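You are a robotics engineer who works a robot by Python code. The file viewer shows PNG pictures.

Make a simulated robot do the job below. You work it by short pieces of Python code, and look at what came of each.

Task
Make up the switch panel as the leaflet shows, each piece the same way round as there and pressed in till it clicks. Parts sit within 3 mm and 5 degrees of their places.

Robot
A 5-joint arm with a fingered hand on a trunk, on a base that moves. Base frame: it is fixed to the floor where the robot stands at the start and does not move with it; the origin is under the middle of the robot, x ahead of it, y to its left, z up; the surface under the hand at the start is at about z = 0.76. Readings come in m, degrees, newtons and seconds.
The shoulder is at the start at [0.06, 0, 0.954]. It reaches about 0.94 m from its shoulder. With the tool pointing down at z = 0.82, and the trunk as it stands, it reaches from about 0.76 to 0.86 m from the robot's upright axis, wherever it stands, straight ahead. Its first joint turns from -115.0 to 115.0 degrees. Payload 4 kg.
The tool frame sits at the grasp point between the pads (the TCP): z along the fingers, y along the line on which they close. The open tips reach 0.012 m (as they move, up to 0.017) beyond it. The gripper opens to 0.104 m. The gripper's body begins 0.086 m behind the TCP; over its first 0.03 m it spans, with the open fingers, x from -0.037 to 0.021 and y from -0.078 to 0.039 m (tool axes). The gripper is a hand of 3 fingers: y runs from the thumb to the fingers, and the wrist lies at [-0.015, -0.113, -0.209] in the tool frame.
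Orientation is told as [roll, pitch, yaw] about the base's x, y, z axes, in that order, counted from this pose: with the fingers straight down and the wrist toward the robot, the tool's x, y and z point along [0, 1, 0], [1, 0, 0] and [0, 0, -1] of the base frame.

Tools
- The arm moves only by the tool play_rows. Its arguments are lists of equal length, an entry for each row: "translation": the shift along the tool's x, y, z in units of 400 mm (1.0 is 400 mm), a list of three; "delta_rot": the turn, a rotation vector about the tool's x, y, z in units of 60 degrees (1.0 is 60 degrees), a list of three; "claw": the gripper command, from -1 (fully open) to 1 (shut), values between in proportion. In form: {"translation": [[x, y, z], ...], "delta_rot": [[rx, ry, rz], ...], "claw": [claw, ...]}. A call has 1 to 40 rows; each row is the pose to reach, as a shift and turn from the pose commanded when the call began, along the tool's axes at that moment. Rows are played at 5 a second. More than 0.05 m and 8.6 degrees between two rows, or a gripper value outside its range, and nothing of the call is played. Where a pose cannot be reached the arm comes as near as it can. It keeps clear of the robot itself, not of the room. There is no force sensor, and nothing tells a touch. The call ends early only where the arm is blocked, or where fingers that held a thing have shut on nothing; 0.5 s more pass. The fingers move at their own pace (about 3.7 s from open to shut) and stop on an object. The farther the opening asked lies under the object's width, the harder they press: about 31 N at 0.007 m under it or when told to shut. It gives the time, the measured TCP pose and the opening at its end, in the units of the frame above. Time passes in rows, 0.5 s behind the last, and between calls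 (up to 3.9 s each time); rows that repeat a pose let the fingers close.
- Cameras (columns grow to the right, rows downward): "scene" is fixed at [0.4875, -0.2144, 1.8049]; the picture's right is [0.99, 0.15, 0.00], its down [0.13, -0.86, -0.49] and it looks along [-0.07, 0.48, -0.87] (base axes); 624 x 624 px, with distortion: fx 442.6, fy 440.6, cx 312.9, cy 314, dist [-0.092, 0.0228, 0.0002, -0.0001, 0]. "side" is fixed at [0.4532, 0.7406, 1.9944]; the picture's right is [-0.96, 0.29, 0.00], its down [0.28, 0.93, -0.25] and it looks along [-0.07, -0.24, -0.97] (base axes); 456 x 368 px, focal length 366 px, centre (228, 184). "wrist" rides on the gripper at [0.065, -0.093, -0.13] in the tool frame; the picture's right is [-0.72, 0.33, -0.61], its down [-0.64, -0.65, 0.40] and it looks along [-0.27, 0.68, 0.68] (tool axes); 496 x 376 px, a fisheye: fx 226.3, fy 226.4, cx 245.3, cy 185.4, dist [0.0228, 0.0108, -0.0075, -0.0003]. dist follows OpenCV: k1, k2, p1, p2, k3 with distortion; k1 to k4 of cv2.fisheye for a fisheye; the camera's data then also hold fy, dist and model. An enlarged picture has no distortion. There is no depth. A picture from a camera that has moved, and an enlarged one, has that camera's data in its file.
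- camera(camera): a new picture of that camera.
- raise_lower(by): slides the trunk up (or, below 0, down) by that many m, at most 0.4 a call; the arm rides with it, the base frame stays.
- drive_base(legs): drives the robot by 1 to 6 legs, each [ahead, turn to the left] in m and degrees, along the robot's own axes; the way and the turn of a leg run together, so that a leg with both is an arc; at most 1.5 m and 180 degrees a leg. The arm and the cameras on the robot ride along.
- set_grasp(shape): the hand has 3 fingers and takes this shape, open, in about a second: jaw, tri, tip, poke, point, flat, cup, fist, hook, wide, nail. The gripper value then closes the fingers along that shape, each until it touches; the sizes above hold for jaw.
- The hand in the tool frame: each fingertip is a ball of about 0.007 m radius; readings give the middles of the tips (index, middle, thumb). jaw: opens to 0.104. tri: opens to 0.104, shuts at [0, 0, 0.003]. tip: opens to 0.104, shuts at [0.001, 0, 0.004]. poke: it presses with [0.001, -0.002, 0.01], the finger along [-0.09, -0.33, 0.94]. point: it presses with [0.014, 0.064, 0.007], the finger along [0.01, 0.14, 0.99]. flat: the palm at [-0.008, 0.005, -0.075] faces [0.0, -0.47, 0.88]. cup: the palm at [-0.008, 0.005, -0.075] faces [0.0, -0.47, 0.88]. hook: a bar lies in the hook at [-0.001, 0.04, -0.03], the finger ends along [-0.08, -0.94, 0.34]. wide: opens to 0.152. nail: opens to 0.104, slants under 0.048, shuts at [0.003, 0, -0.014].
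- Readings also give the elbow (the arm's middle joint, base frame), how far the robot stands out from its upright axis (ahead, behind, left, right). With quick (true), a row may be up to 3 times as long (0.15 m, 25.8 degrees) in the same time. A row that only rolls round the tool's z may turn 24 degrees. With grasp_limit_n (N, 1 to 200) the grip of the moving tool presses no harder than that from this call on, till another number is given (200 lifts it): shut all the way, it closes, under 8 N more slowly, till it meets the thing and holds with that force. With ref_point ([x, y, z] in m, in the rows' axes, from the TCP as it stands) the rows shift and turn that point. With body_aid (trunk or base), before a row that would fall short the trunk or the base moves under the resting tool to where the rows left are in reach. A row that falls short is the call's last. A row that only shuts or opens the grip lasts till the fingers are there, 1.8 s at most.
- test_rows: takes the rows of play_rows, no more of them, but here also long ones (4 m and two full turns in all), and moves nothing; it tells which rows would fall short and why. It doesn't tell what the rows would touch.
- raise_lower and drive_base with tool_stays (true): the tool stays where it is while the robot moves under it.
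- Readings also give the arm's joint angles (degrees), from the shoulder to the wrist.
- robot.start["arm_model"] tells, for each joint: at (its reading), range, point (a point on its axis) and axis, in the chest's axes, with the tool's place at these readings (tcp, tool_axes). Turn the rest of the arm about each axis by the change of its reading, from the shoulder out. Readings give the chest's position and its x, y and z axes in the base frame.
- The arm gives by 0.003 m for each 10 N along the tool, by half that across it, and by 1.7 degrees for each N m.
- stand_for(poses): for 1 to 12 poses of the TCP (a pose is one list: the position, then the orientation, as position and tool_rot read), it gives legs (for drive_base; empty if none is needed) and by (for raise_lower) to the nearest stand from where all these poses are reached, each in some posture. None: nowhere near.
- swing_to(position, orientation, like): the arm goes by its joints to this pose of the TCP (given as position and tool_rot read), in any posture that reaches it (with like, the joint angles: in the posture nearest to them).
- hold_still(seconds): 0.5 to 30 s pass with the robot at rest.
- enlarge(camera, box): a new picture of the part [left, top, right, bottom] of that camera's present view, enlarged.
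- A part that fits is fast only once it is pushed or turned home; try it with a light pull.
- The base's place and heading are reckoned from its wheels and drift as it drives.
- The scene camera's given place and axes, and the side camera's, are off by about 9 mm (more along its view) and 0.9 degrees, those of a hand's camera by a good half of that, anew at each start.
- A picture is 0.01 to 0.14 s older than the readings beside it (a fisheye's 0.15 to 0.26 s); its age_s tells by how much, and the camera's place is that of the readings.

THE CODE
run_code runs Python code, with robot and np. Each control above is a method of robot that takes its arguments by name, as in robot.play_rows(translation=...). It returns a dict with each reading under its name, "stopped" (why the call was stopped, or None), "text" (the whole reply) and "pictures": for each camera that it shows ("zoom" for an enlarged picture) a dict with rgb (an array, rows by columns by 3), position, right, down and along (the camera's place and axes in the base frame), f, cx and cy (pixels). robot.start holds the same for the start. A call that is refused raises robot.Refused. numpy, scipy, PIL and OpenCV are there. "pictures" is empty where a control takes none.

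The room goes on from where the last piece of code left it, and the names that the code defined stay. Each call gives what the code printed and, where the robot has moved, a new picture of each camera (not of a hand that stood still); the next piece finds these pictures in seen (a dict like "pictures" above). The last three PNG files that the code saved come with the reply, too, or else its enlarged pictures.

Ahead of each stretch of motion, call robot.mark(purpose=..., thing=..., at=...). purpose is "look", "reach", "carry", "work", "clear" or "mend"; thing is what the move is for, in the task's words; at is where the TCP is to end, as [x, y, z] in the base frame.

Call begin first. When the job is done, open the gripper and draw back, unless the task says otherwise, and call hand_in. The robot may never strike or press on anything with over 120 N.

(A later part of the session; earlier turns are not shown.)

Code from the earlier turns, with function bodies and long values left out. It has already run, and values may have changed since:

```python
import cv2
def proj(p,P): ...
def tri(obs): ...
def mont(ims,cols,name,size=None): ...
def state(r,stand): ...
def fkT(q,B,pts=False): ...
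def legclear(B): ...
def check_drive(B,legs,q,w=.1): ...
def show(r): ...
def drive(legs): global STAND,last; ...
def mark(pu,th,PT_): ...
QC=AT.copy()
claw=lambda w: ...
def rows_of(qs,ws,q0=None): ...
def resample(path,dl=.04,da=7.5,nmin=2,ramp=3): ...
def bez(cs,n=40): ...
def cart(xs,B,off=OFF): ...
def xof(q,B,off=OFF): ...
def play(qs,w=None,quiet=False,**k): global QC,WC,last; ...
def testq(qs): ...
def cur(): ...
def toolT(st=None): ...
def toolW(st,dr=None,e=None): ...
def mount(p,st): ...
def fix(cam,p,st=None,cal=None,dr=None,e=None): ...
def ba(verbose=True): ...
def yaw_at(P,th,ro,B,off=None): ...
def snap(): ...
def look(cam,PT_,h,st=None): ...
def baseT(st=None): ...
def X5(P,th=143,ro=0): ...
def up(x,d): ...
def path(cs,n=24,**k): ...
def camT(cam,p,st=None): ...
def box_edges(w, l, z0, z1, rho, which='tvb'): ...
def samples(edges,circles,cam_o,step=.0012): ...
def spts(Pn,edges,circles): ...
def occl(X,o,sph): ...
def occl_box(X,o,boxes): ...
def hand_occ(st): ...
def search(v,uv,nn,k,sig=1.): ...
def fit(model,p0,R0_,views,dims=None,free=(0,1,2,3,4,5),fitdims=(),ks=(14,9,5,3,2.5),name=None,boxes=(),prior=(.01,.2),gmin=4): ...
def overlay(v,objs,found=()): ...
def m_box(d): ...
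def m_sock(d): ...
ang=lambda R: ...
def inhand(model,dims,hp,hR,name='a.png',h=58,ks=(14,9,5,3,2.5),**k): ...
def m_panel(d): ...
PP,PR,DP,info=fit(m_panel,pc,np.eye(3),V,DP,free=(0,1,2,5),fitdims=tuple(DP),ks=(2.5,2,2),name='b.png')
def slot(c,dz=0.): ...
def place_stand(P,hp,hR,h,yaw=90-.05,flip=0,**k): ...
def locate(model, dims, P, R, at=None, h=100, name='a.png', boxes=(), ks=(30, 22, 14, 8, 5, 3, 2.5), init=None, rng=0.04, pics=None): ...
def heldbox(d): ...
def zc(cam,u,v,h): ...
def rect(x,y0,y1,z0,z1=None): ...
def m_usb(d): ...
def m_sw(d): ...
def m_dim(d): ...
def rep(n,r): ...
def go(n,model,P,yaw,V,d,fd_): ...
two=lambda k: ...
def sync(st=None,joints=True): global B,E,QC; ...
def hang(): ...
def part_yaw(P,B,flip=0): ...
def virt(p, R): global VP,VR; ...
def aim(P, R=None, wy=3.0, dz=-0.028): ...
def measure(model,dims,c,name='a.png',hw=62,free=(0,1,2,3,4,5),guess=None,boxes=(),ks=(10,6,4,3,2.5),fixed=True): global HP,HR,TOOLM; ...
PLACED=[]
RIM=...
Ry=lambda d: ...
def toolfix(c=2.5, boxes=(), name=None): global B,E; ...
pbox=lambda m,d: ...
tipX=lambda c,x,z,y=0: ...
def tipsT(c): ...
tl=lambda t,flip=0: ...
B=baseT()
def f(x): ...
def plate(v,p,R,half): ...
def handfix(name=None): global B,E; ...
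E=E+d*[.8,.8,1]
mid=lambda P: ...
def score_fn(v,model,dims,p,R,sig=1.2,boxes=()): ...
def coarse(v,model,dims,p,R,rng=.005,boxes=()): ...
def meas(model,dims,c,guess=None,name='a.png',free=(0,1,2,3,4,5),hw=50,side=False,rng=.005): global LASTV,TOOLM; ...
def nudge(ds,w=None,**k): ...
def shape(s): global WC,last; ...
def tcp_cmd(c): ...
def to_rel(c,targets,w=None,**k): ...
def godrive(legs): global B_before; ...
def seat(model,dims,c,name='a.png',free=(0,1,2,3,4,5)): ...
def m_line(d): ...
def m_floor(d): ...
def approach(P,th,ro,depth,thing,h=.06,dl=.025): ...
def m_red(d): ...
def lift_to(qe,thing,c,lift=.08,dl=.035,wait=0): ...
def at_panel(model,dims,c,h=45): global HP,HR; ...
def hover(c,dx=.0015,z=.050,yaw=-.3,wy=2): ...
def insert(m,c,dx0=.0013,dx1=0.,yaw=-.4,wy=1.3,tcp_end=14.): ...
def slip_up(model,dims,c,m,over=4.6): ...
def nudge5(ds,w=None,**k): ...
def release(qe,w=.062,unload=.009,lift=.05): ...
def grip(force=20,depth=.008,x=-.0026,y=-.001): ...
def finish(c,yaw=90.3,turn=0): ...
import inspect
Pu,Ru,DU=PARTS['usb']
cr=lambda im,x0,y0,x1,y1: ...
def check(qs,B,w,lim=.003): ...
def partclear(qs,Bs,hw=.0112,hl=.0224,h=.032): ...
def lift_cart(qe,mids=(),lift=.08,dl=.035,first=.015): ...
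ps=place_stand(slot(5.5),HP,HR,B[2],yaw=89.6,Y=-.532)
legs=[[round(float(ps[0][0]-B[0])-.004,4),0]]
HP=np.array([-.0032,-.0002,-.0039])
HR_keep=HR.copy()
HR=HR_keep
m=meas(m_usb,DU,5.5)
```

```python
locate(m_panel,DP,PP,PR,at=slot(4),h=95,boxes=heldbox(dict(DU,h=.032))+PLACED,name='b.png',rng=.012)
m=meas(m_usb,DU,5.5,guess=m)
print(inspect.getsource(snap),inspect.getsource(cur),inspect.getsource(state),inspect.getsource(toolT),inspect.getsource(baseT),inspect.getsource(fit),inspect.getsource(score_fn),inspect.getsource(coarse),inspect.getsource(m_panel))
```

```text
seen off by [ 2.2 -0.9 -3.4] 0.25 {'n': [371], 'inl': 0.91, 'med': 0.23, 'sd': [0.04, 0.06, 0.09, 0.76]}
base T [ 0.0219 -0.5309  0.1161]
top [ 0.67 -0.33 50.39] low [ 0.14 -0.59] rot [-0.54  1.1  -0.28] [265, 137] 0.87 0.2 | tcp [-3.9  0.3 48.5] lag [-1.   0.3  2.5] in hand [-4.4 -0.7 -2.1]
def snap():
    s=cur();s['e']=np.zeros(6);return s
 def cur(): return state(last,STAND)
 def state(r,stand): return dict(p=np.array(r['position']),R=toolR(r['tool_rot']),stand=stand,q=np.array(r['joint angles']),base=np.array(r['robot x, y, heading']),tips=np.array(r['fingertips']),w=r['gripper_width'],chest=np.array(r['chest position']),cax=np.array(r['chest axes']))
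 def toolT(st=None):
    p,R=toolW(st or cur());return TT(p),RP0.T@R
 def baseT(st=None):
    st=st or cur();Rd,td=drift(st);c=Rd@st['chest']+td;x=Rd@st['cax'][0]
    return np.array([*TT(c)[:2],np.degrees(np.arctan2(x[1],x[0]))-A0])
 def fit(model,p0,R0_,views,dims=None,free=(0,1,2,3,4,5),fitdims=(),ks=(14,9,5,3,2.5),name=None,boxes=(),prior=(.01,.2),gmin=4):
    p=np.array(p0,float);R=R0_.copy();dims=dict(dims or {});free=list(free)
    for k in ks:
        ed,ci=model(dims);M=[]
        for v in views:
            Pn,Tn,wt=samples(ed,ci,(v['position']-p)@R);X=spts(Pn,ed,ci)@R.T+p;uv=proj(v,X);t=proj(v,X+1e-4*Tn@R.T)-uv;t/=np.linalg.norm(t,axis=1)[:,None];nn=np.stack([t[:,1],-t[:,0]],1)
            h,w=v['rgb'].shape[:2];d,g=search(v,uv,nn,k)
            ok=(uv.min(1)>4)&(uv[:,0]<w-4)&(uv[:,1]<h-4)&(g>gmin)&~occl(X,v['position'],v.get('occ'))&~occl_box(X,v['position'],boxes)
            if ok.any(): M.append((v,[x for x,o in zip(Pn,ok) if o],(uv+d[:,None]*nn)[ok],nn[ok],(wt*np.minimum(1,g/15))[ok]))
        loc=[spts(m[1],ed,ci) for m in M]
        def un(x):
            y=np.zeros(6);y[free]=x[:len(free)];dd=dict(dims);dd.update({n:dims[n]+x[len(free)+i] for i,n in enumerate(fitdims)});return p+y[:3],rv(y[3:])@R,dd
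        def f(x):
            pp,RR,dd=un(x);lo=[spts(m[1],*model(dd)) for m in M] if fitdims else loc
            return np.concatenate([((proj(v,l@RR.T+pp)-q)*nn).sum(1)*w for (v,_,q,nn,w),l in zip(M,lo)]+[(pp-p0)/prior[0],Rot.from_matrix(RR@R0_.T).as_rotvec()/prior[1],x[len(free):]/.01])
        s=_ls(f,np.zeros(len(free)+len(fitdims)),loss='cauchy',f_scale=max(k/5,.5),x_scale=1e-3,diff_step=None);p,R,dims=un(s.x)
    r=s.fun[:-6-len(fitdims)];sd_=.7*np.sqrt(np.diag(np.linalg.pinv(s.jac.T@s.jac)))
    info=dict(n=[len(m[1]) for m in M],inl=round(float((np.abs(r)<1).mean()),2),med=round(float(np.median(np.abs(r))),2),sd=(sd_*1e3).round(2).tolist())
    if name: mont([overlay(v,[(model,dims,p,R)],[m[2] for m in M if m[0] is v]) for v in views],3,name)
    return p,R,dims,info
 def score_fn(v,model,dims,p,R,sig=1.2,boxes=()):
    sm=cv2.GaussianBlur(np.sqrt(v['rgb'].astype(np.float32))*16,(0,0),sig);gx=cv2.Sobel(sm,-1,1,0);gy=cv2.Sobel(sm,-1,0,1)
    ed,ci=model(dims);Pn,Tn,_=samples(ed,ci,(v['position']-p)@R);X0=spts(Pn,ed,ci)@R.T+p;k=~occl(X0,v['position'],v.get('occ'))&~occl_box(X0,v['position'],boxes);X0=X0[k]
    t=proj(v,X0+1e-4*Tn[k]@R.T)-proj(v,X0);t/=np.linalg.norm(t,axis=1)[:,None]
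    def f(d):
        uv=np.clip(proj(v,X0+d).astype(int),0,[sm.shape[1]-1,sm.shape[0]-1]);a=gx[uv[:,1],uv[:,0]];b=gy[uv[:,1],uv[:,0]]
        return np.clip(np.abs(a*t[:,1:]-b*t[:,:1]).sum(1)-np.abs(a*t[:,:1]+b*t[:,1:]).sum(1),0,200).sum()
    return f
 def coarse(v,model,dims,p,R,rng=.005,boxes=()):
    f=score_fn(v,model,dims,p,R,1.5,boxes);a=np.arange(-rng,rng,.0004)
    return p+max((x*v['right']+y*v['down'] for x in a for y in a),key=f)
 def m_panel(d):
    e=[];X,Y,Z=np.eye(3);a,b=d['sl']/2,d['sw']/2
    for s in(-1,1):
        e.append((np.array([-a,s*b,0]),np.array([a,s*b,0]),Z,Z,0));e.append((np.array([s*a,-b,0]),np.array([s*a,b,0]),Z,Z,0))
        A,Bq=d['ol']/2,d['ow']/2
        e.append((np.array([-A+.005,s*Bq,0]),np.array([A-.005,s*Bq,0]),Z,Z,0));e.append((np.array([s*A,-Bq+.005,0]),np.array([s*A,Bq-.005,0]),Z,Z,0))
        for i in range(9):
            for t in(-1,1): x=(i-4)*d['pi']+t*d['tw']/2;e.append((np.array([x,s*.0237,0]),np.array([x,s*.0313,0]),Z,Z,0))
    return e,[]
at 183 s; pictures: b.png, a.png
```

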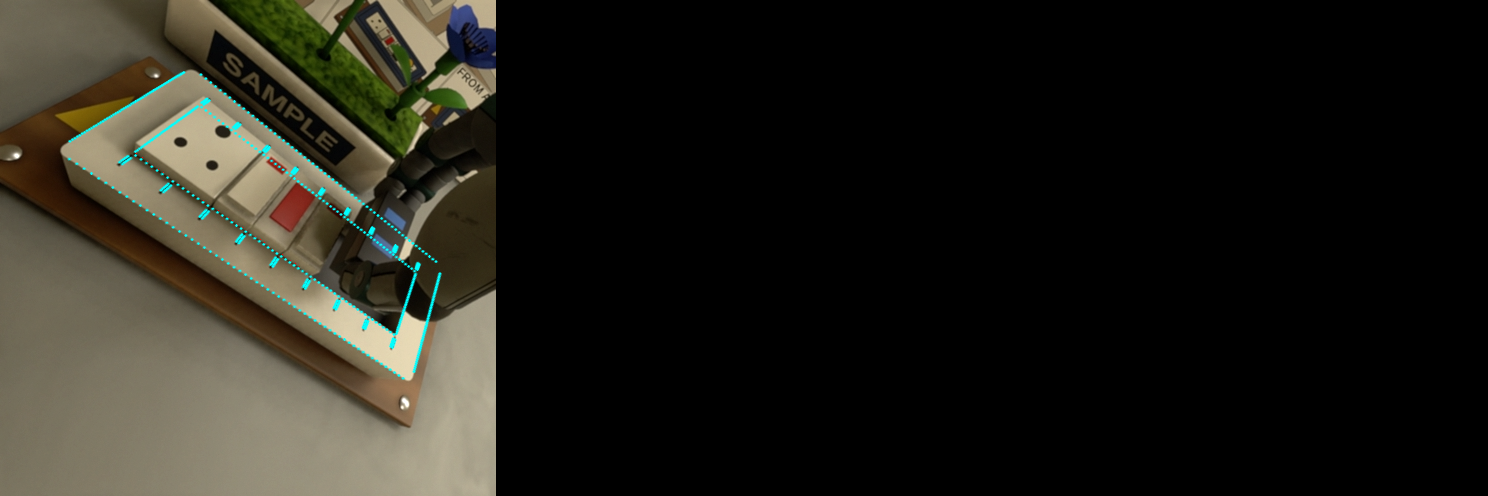

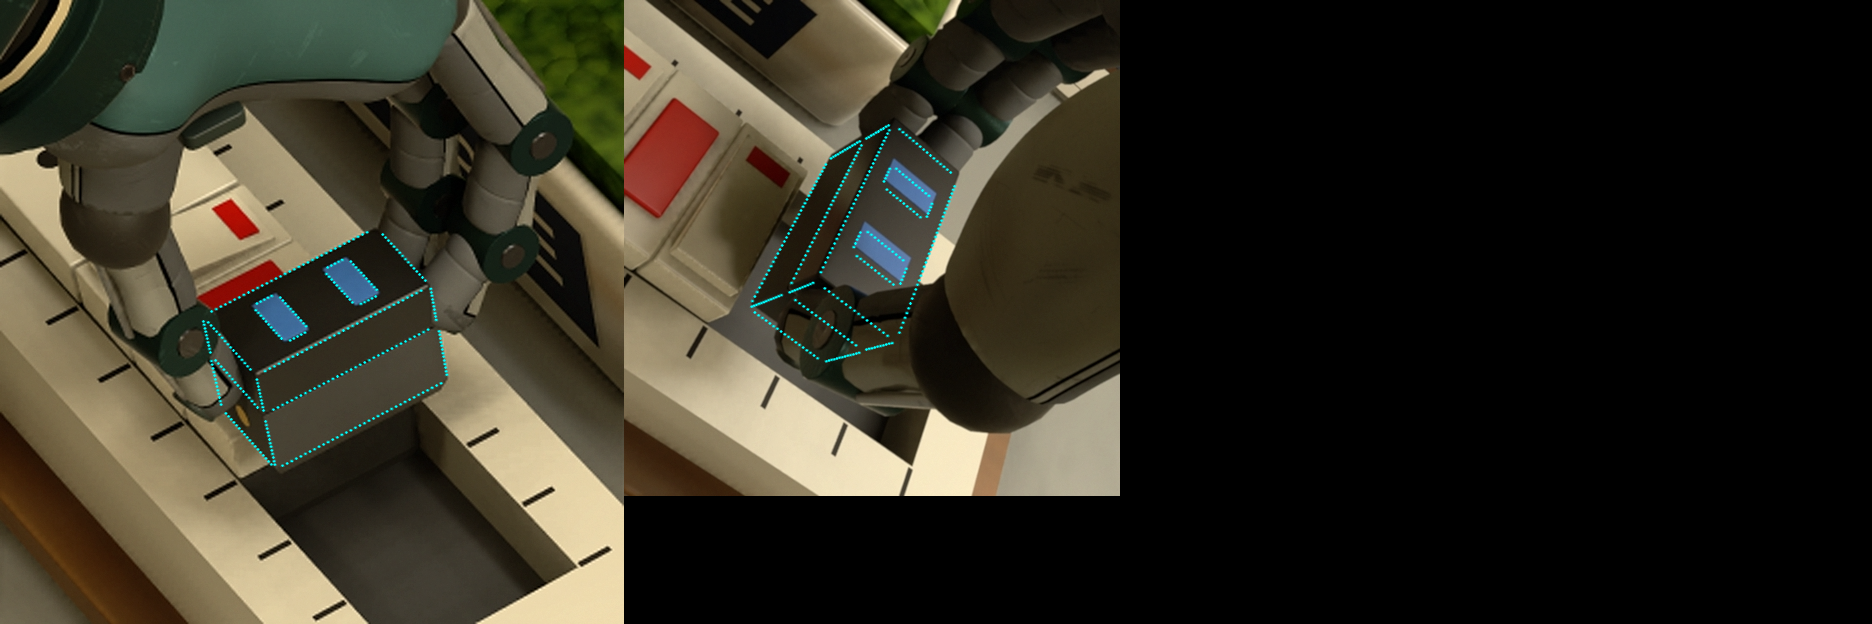

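```python
def ports(V,p,R):
    out=[]
    for s in(-1,1):
        obs=[]
        for v in V:
            im=v['rgb'].astype(float);mk=((im[...,2]-im[...,0])>35).astype(np.uint8);n,lb,stt,ce=cv2.connectedComponentsWithStats(mk)
            uv=proj(v,p+R@[0,s*.00898,0])[0];ok=[i for i in range(1,n) if stt[i,4]>200];i=min(ok,key=lambda i:np.linalg.norm(ce[i]-uv));obs.append((v,*ce[i]))
        X,e=tri(obs);out.append(X);print(((X-slot(5.5))*1e3).round(2),e)
    return np.mean(out,0)
def meas_usb(guess=None,**k):
    p,R=meas(m_usb,DU,5.5,guess=guess,**k);p=ports(LASTV,p,R)
    p,R,_,i=fit(m_usb,p,R,LASTV,DU,ks=(6,4,3,2.5),boxes=RIM+PLACED);c=5.5
    print('top',((p-slot(c))*1e3).round(2),'low',((p+R@[0,0,-.028]-slot(c))*1e3).round(2)[:2],'rot',ang(PR.T@R),i['n'],i['inl'],i['med'],'in hand',(TOOLM[1].T@(p-TOOLM[0])*1e3).round(1))
    mont([overlay(v,[(m_usb,DU,p,R)]) for v in LASTV],3,'a.png');return p,R
m=meas_usb(m)
```

```text
top [ 0.66 -0.33 50.39] low [ 0.14 -0.6 ] rot [-0.55  1.07 -0.29] [266, 138] 0.89 0.2 | tcp [-3.9  0.3 48.5] lag [-1.   0.3  2.5] in hand [-4.4 -0.7 -2.1]
[ 0.16 -8.69 50.77] [0.0007, 0.0007]
[ 0.2   9.24 50.73] [0.0008, 0.0008]
top [ 0.67 -0.33 50.39] low [ 0.14 -0.59] rot [-0.55  1.09 -0.26] [264, 138] 0.88 0.2 in hand [-4.4 -0.7 -2.1]
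at 183 s; pictures: a.png
```

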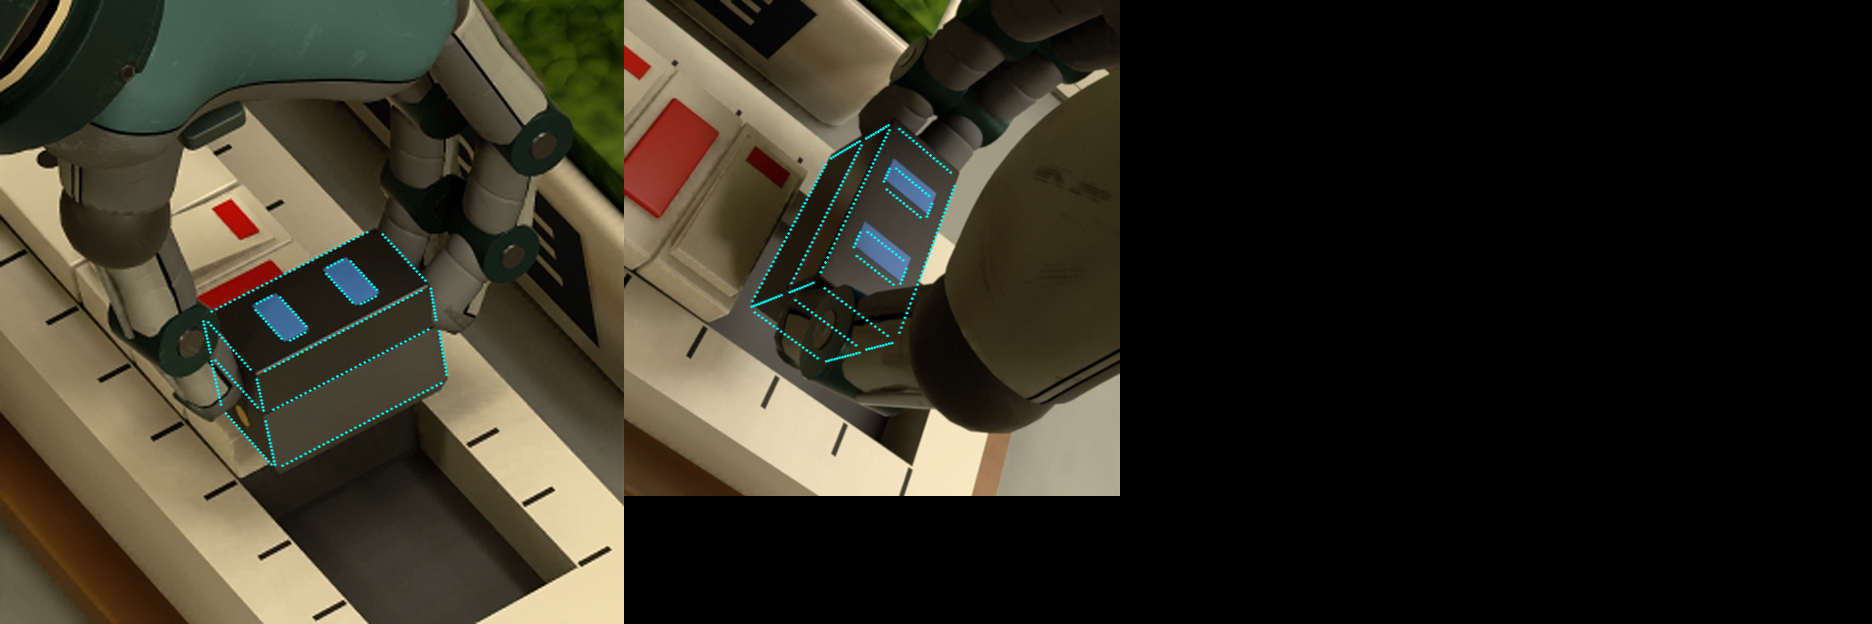

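```python
st=snap();oc=hand_occ(st);p_,R_=toolT(st);print(((p_-slot(5.5))*1e3).round(1),(fkT(QC,B)[0]-slot(5.5)).round(4),E,st['q'],QC)
vs=[dict(camT('wrist',look('wrist',P_,h,st),st),occ=oc) for P_,h in((slot(1),55),(slot(4),55),(slot(7),55))]
bx=heldbox(dict(DU,h=.032))+PLACED
for fr in((0,1,2,5),(0,1,2,3,4,5)):
    pb,Rb,_,i2=fit(m_panel,PP,PR,vs,DP,ks=(14,9,7,4,3,2.5),boxes=bx,free=fr,name='b.png');Q=PR@Rb.T
    print(((pb-PP)*1e3).round(2),ang(Q),i2,'tcp',((PP+Q@(p_-pb)-slot(5.5))*1e3).round(2),'part',((PP+Q@(p_+R_@HP-pb)-slot(5.5))*1e3).round(2))
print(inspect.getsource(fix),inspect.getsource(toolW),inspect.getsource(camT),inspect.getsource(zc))
```

```text
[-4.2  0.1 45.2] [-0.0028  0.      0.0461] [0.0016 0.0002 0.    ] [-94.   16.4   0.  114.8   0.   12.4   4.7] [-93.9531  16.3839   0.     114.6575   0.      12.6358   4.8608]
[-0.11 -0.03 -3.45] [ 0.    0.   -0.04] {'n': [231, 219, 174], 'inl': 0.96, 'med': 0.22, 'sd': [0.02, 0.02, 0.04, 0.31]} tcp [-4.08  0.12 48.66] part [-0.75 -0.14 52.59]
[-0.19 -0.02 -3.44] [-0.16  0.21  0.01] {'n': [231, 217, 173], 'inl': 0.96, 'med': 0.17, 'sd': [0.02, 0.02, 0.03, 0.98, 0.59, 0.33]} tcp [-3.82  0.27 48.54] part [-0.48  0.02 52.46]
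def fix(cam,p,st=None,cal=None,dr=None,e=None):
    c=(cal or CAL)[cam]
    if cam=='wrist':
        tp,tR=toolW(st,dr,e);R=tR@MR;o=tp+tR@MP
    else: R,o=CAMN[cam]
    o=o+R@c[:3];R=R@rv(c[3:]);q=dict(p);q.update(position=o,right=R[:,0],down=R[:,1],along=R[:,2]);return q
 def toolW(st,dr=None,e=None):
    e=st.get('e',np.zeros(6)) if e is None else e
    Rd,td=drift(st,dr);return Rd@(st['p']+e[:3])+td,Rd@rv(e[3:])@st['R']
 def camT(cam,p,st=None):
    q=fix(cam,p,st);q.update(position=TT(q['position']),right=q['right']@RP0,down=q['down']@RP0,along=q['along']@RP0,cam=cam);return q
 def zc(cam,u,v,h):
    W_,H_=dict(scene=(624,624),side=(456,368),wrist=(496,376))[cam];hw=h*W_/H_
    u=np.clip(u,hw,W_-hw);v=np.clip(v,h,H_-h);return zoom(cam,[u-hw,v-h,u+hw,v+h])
at 183 s; pictures: b.png
```

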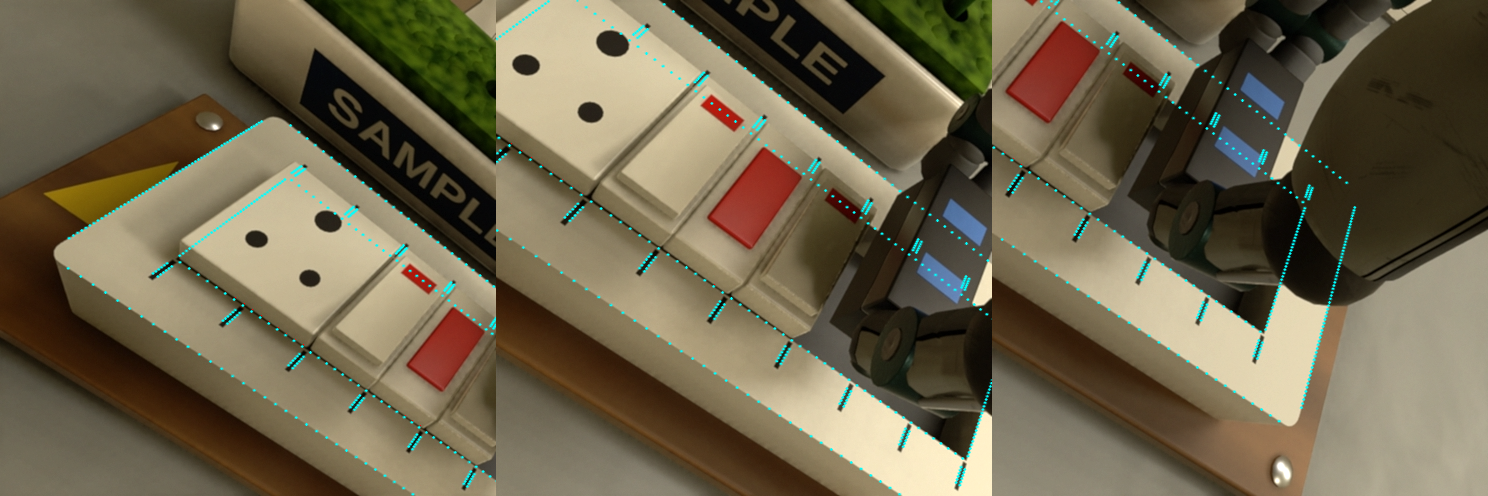

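```python
def meas_r(model,dims,c,guess=None,name='a.png',hw=50,hs=22,ks=(6,4,3,2.5),side=False):
    # as meas, but the hand's pose is taken from the readings (after locate)
    global TOOLM,LASTV
    st=snap();oc=hand_occ(st);p_,R_=toolT(st);p0,Rr0=guess or (p_+R_@HP,R_@HR);TOOLM=(p_,R_)
    V=[dict(camT(cm,look(cm,p0-[0,0,.008],h,st),st),occ=oc) for cm,h in(('scene',hs),('wrist',hw),('side',18))[:2+side]]
    p,R,_,i=fit(model,p0,Rr0,V,dims,ks=ks,boxes=RIM+PLACED)
    print('top',((p-slot(c))*1e3).round(2),'low',((p+R@[0,0,-.028]-slot(c))*1e3).round(2)[:2],'rot',ang(PR.T@R),i['n'],i['inl'],i['med'],'| tcp',((TOOLM[0]-slot(c))*1e3).round(1),'lag',((TOOLM[0]-fkT(QC,B)[0])*1e3).round(1),'in hand',(TOOLM[1].T@(p-TOOLM[0])*1e3).round(1))
    mont([overlay(v,[(model,dims,p,R)]) for v in V],3,name);LASTV=V;return p,R
m=meas_r(m_usb,DU,5.5)
```

```text
top [-0.8   0.17 49.12] low [-0.72 -0.16] rot [-0.68 -0.16 -0.29] [260, 207] 0.84 0.35 | tcp [-4.2  0.1 45.2] lag [-1.3  0.1 -0.9] in hand [-3.2 -0.  -4.1]
at 183 s; pictures: a.png
```

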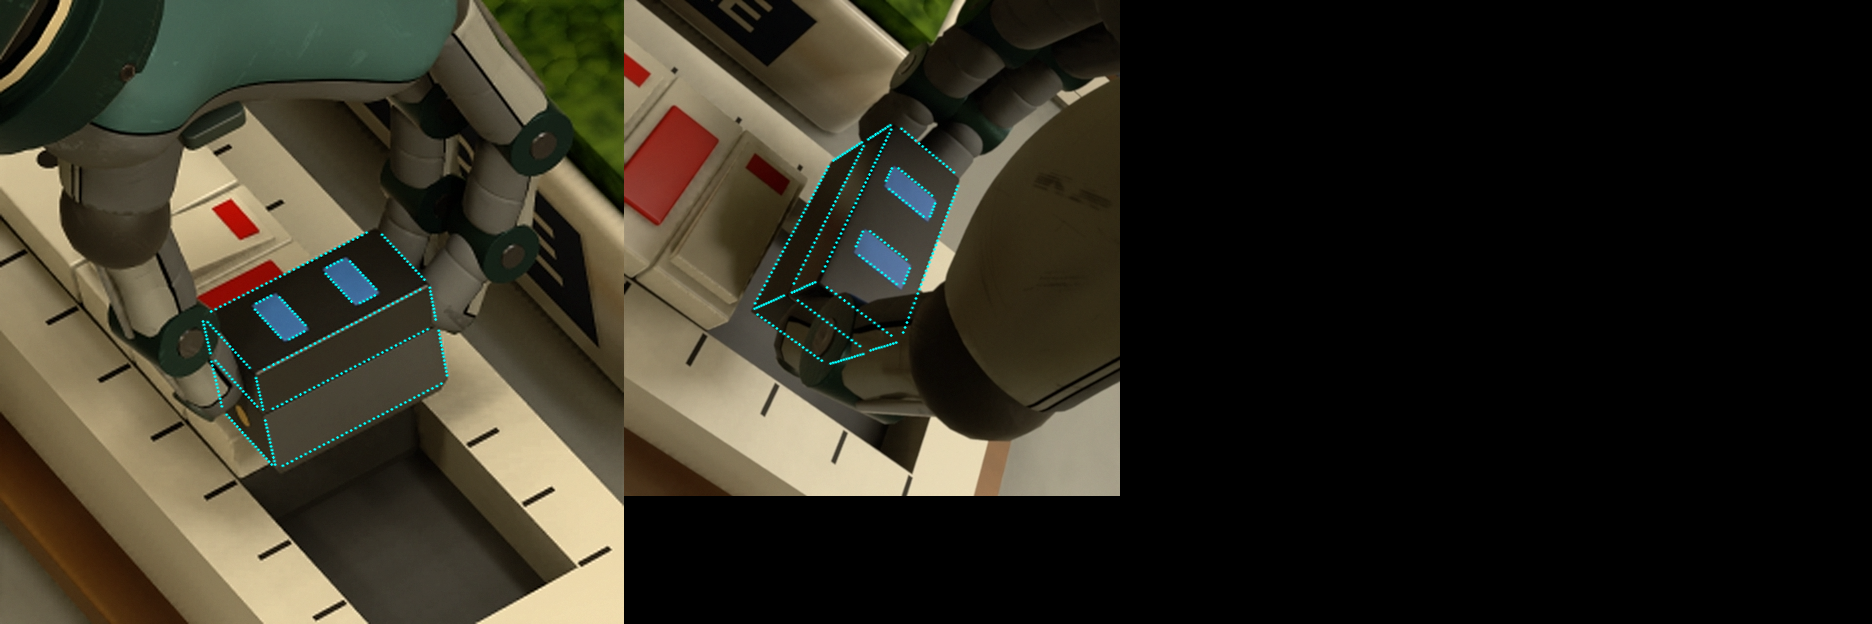

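```python
g_=insert(m,5.5,dx0=.0019,dx1=-.0001,yaw=-.4)
m=meas(m_usb,DU,5.5,guess=g_)
```

```text
left over (tilt x, tilt y, yaw) [ 0.   -0.06 -0.03]
top [ 1.67  0.07 20.52] low [0.96 0.04] rot [-0.03  1.44  1.35] [228, 139] 0.96 0.25 | tcp [-2.2  0.4 16.5] lag [-0.1  0.5  2.6] in hand [-3.7 -0.4 -4.3]
at 186 s; pictures: scene, wrist, side, a.png
```

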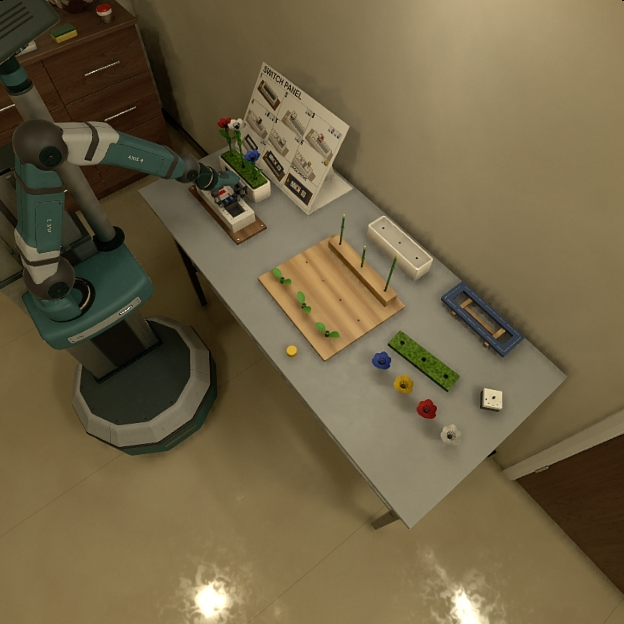

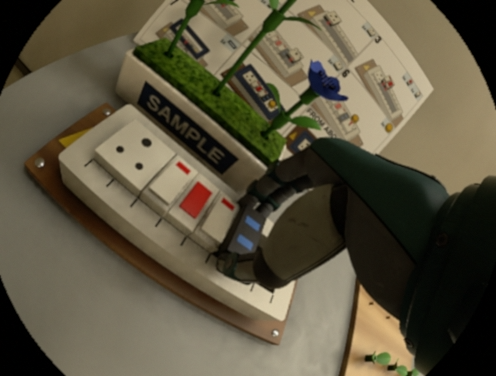

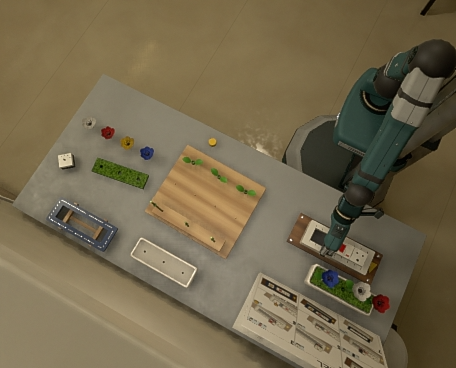

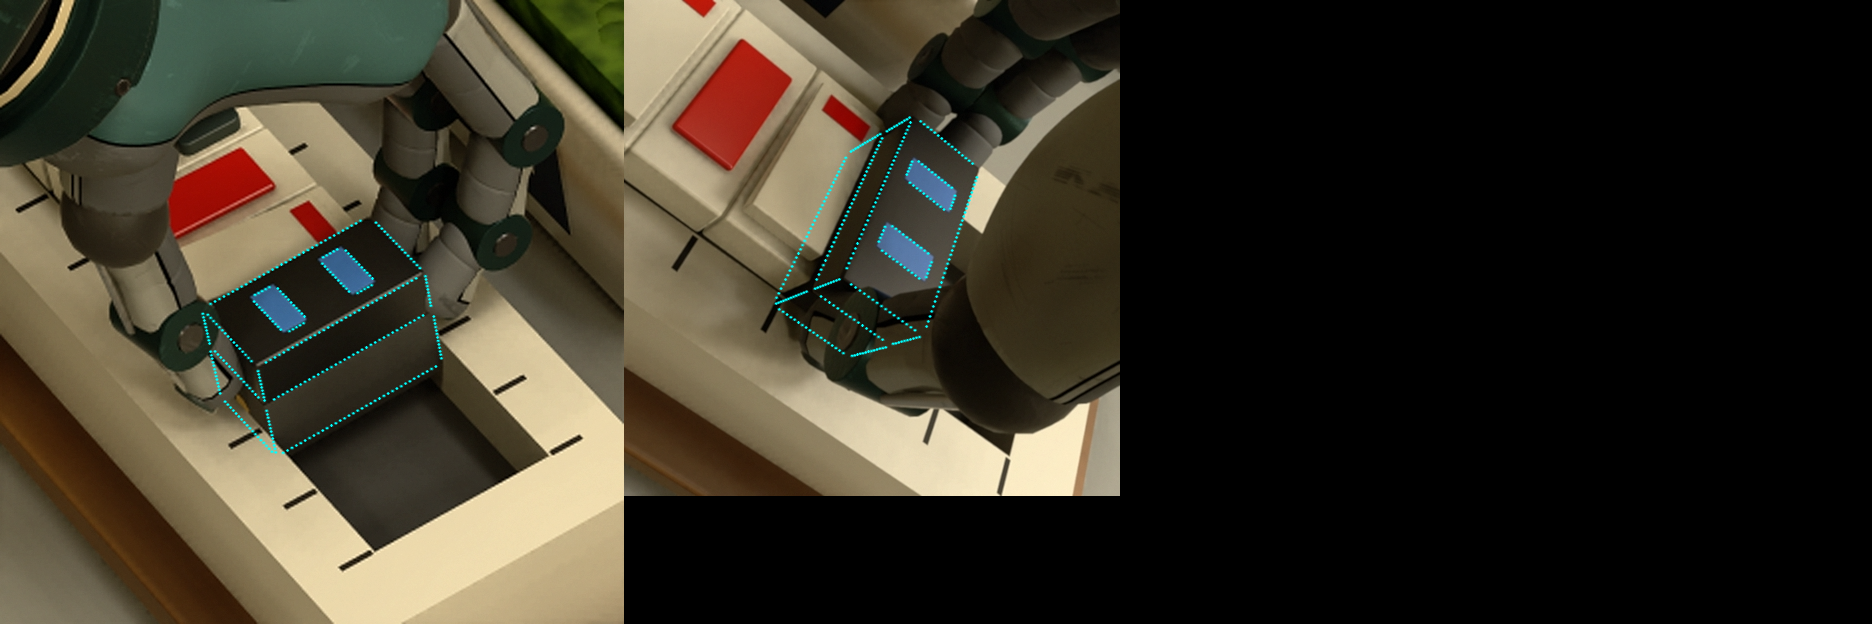

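```python
nudge([(-.3,0,-1),(-.6,0,-2),(-.8,0,-2.8),(-.8,0,-3)])
m=meas(m_usb,DU,5.5,guess=m,rng=.004)
```

```text
t 187.1 w 0.0366 z 0.8227 [[0.006, 0.0251, 0.0043], [-0.0107, 0.0256, 0.0041], [-0.0011, -0.0271, 0.0025]]
top [ 1.65 -0.11 18.55] low [ 1.3  -0.25] rot [-0.27  0.72  1.39] [224, 119] 0.94 0.22 | tcp [-2.   0.4 14.1] lag [1.  0.5 3.3] in hand [-3.4 -0.5 -4.6]
at 187 s; pictures: scene, wrist, side, a.png
```

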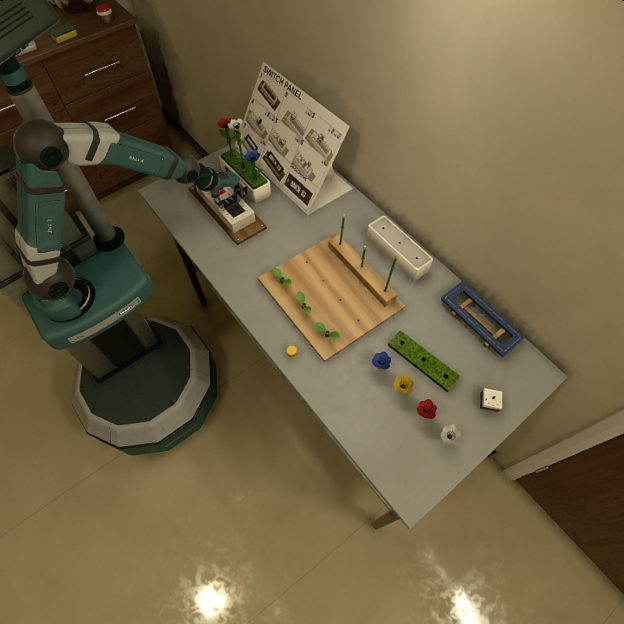

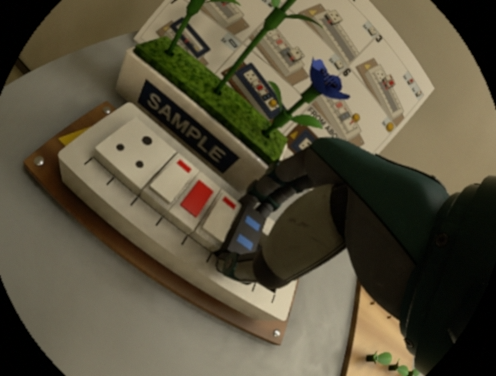

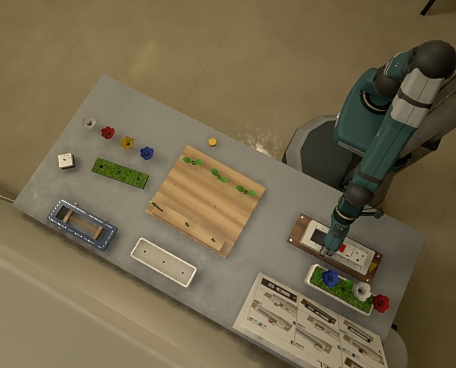

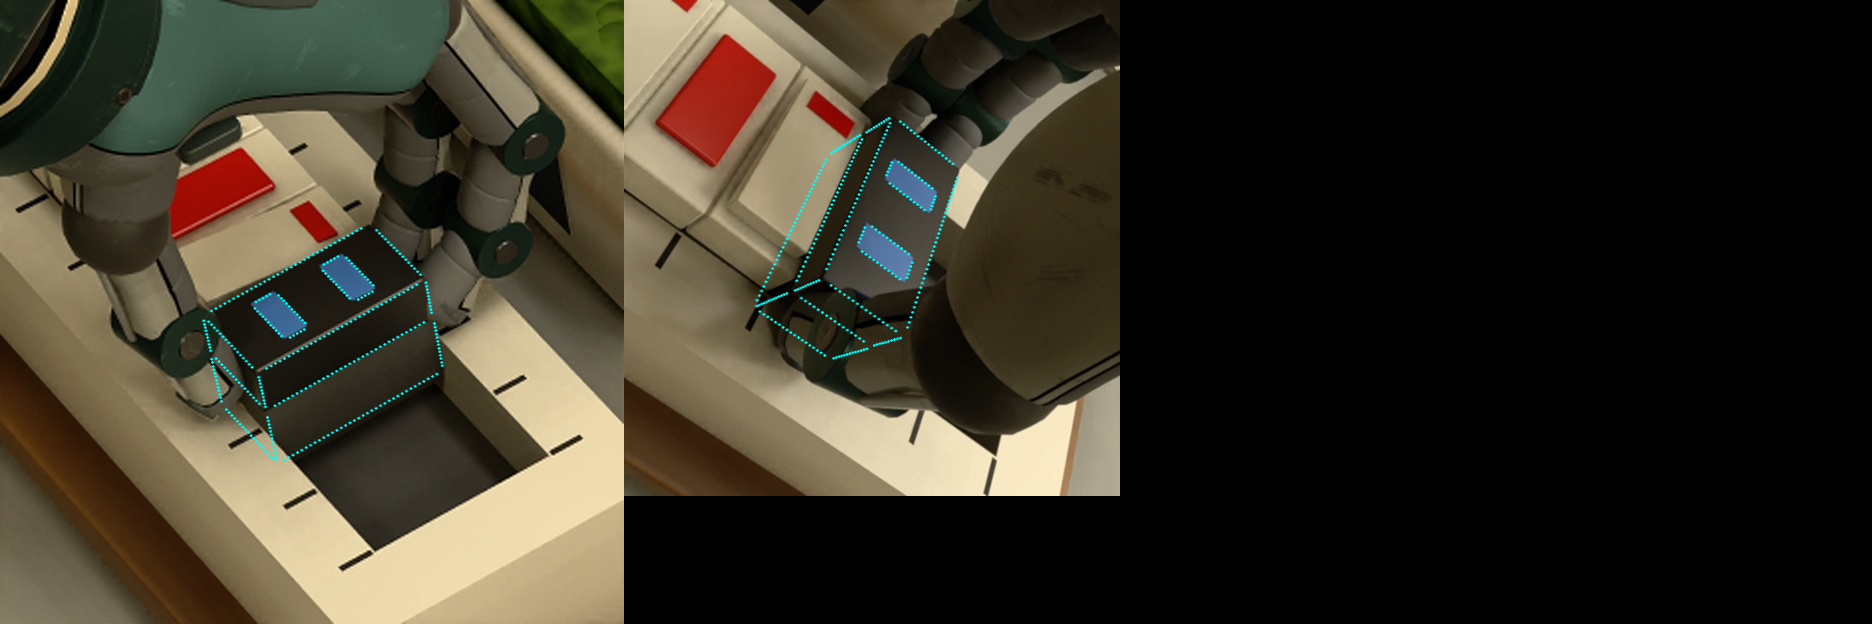

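```python
ref=look('scene',slot(3.5,.012),20)
nudge([(-1,0,1),(-2,0,1.5),(-3,0,1.5),(-3.5,0,1.5),(-3.5,0,1.5)])
m=meas(m_usb,DU,5.5,guess=m,rng=.004)
now=look('scene',slot(3.5,.012),20)
mont([ref['rgb'],now['rgb'],np.clip(128+3*(now['rgb'].astype(int)-ref['rgb']),0,255).astype(np.uint8)],3,'b.png')
```

```text
t 188.2 w 0.0367 z 0.8224 [[0.0049, 0.0252, 0.0042], [-0.011, 0.0265, 0.0044], [-0.0011, -0.0271, 0.0025]]
top [ 0.1  -0.03 18.02] low [ 0.77 -0.02] rot [-0.01 -1.37  0.81] [238, 127] 0.95 0.28 | tcp [-3.5  0.3 14. ] lag [2.9 0.4 1.7] in hand [-3.4 -0.3 -4.2]
at 188 s; pictures: scene, wrist, side, a.png, b.png
```

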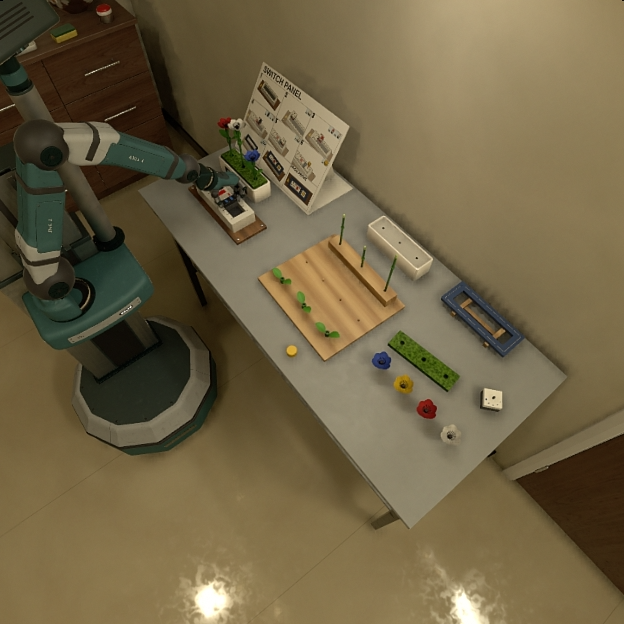

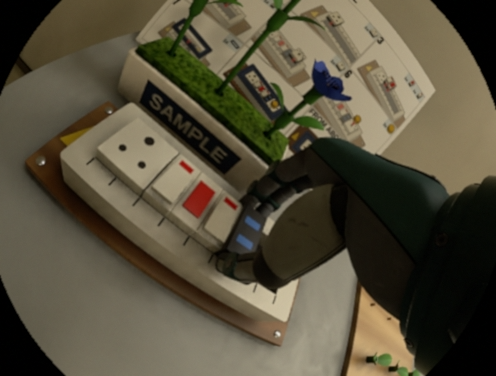

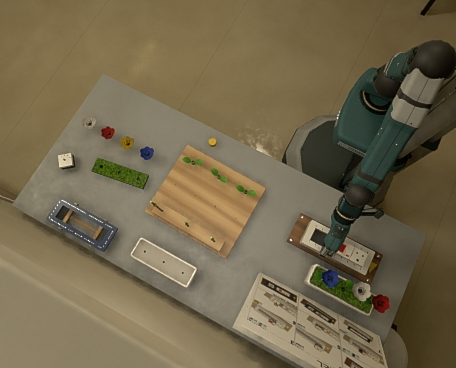

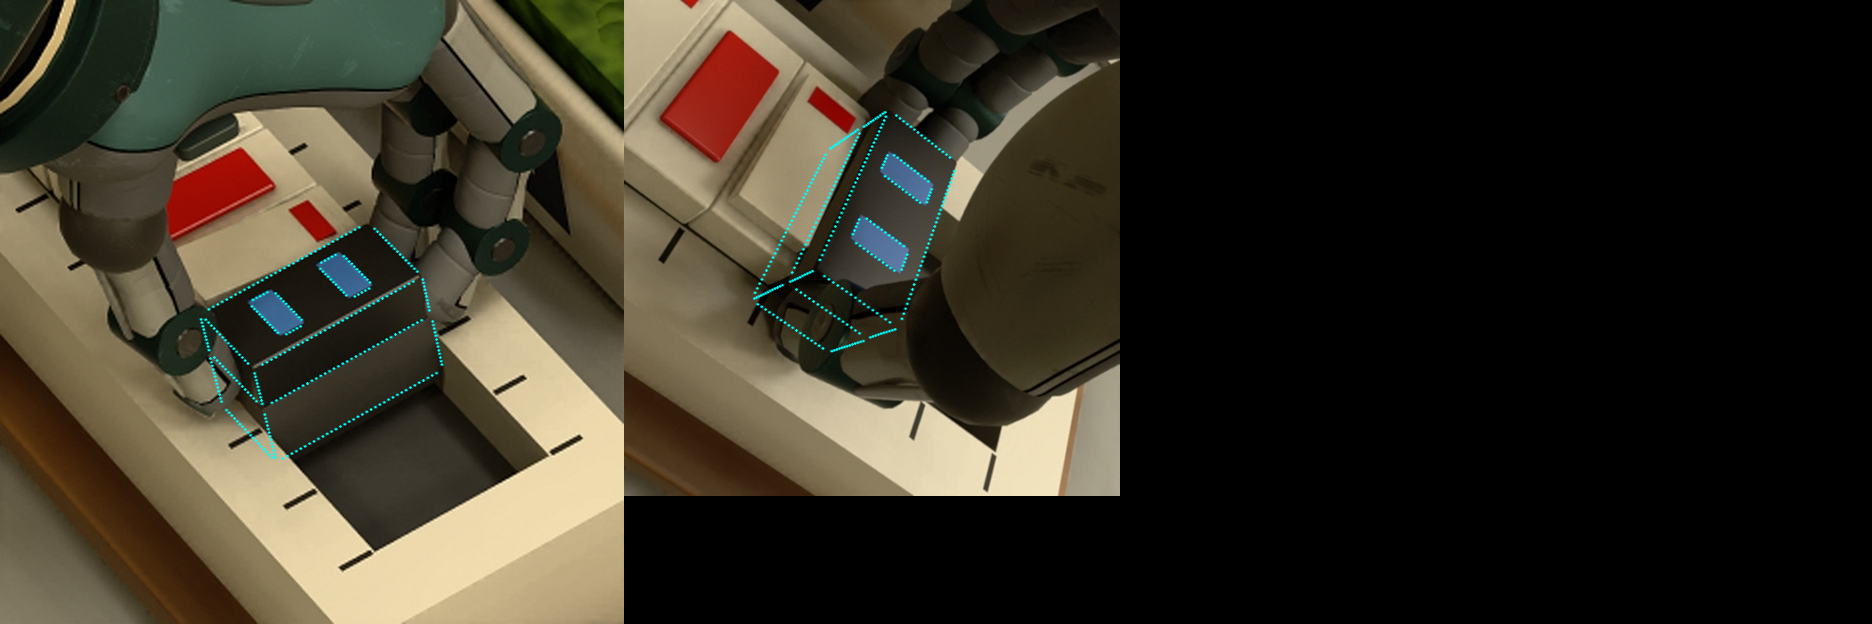

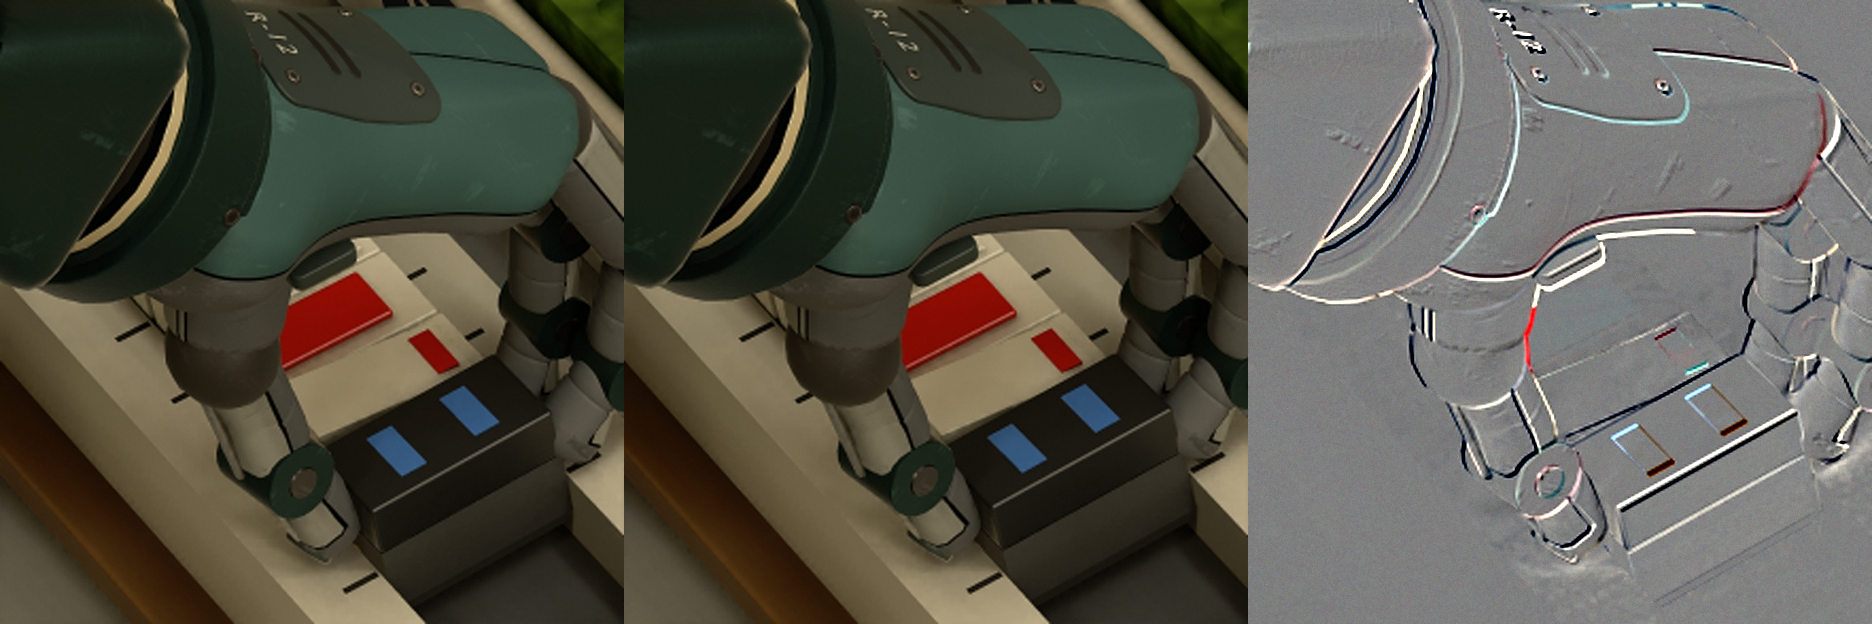

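```python
nudge5([(.4,0,.3,0,1),(.8,0,.6,0,2),(1.2,0,.9,0,3),(1.4,0,1,0,3.6),(1.4,0,1,0,3.7)])
m=meas(m_usb,DU,5.5,guess=m,rng=.003)
```

```text
t 189.3 w 0.0363 [[0.0058, 0.0254, 0.0038], [-0.011, 0.0265, 0.0044], [-0.0011, -0.0271, 0.0025]]
top [-0.33  0.16 18.08] low [ 0.02 -0.02] rot [-0.35 -0.72 -1.1 ] [234, 121] 0.93 0.26 | tcp [-3.9  0.5 14.4] lag [1.  0.5 0.9] in hand [-3.3 -0.3 -4. ]
at 189 s; pictures: scene, wrist, side, a.png
```

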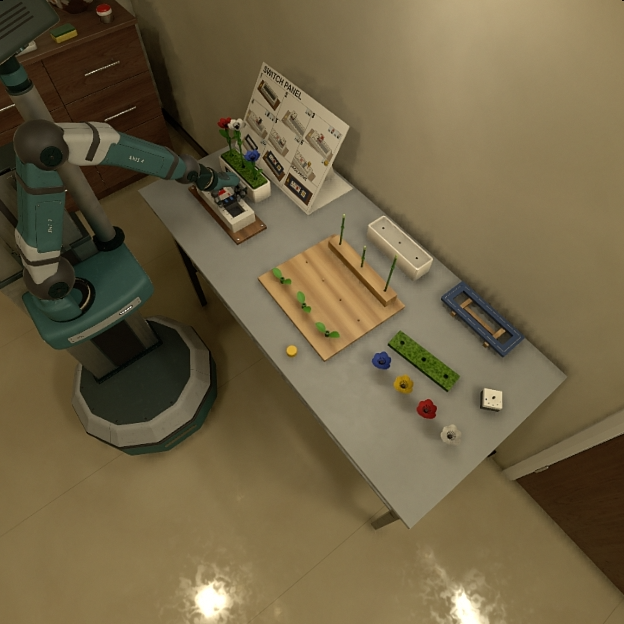

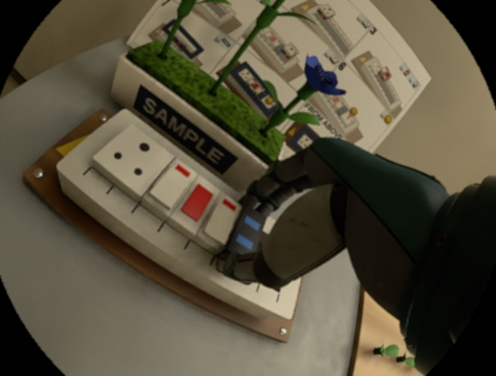

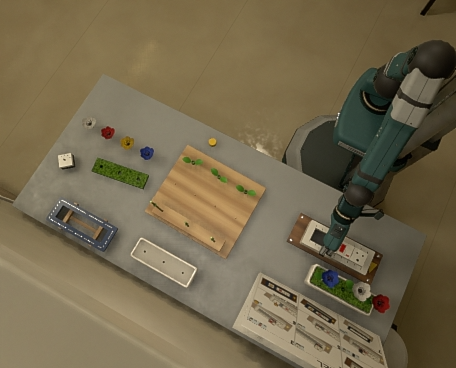

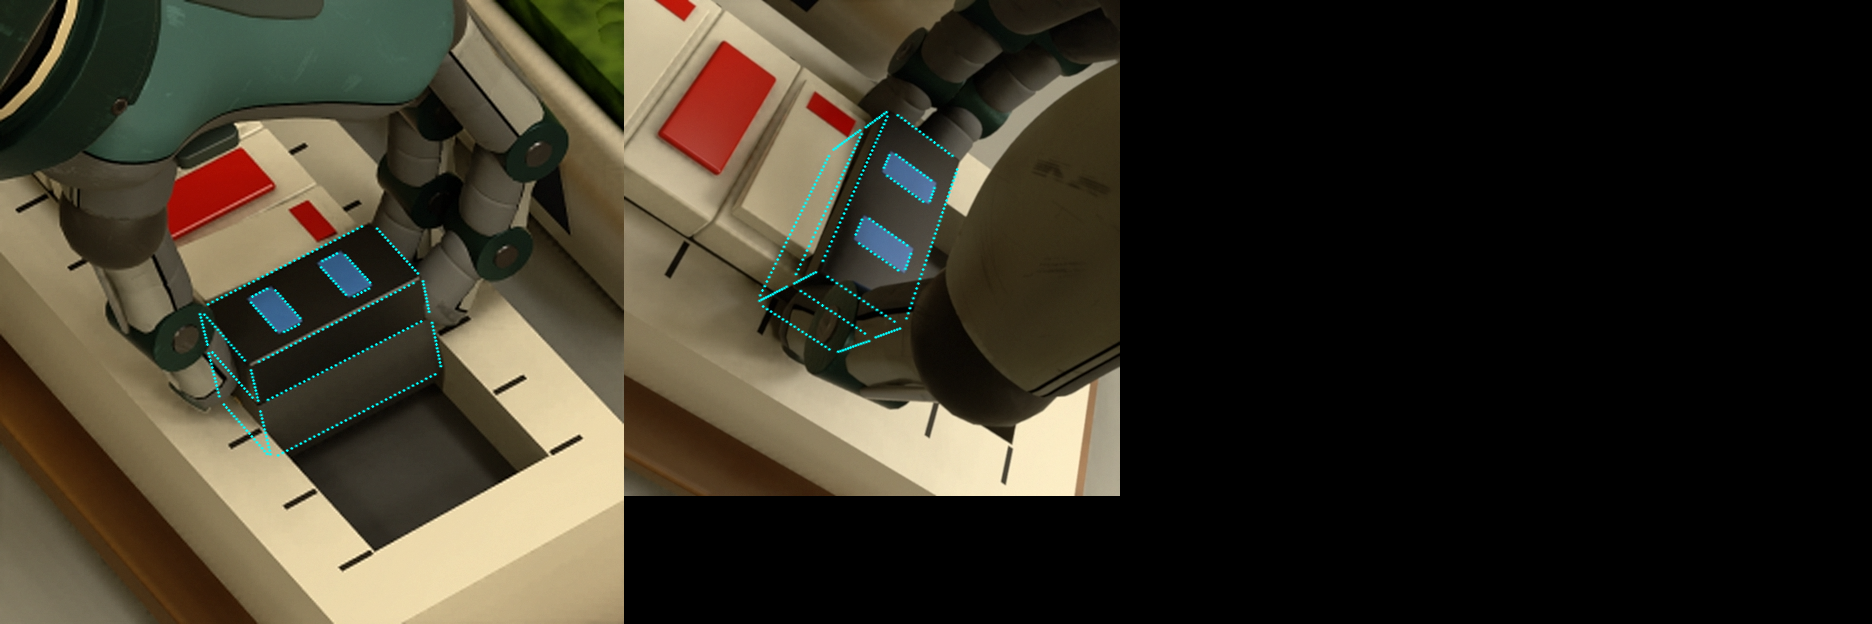

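```python
d=(m[0][2]-fkT(QC,B)[0][2])*1e3+3.6;print(d)
nudge([(.5,0,.2),(1,0,.4),(1.3,0,.5)]+[(1.3,0,d*f) for f in(.2,.4,.6,.8,.95,1,1)],0,grasp_limit_n=1.5)
m=meas(m_usb,DU,5.5,guess=m,rng=.004)
```

```text
8.225761192615153
t 191.4 w 0.0402 z 0.8283 [[0.0058, 0.0261, 0.0039], [-0.0114, 0.0273, 0.0042], [0.0003, -0.0301, 0.0034]]
top [ 0.34 -0.29 19.51] low [-0.26 -0.  ] rot [ 0.55  1.23 -1.42] [250, 117] 0.96 0.26 | tcp [-3.8  0.7 20.6] lag [-0.2  0.7 -1.1] in hand [-4.2 -0.8  0.7]
at 191 s; pictures: scene, wrist, side, a.png
```

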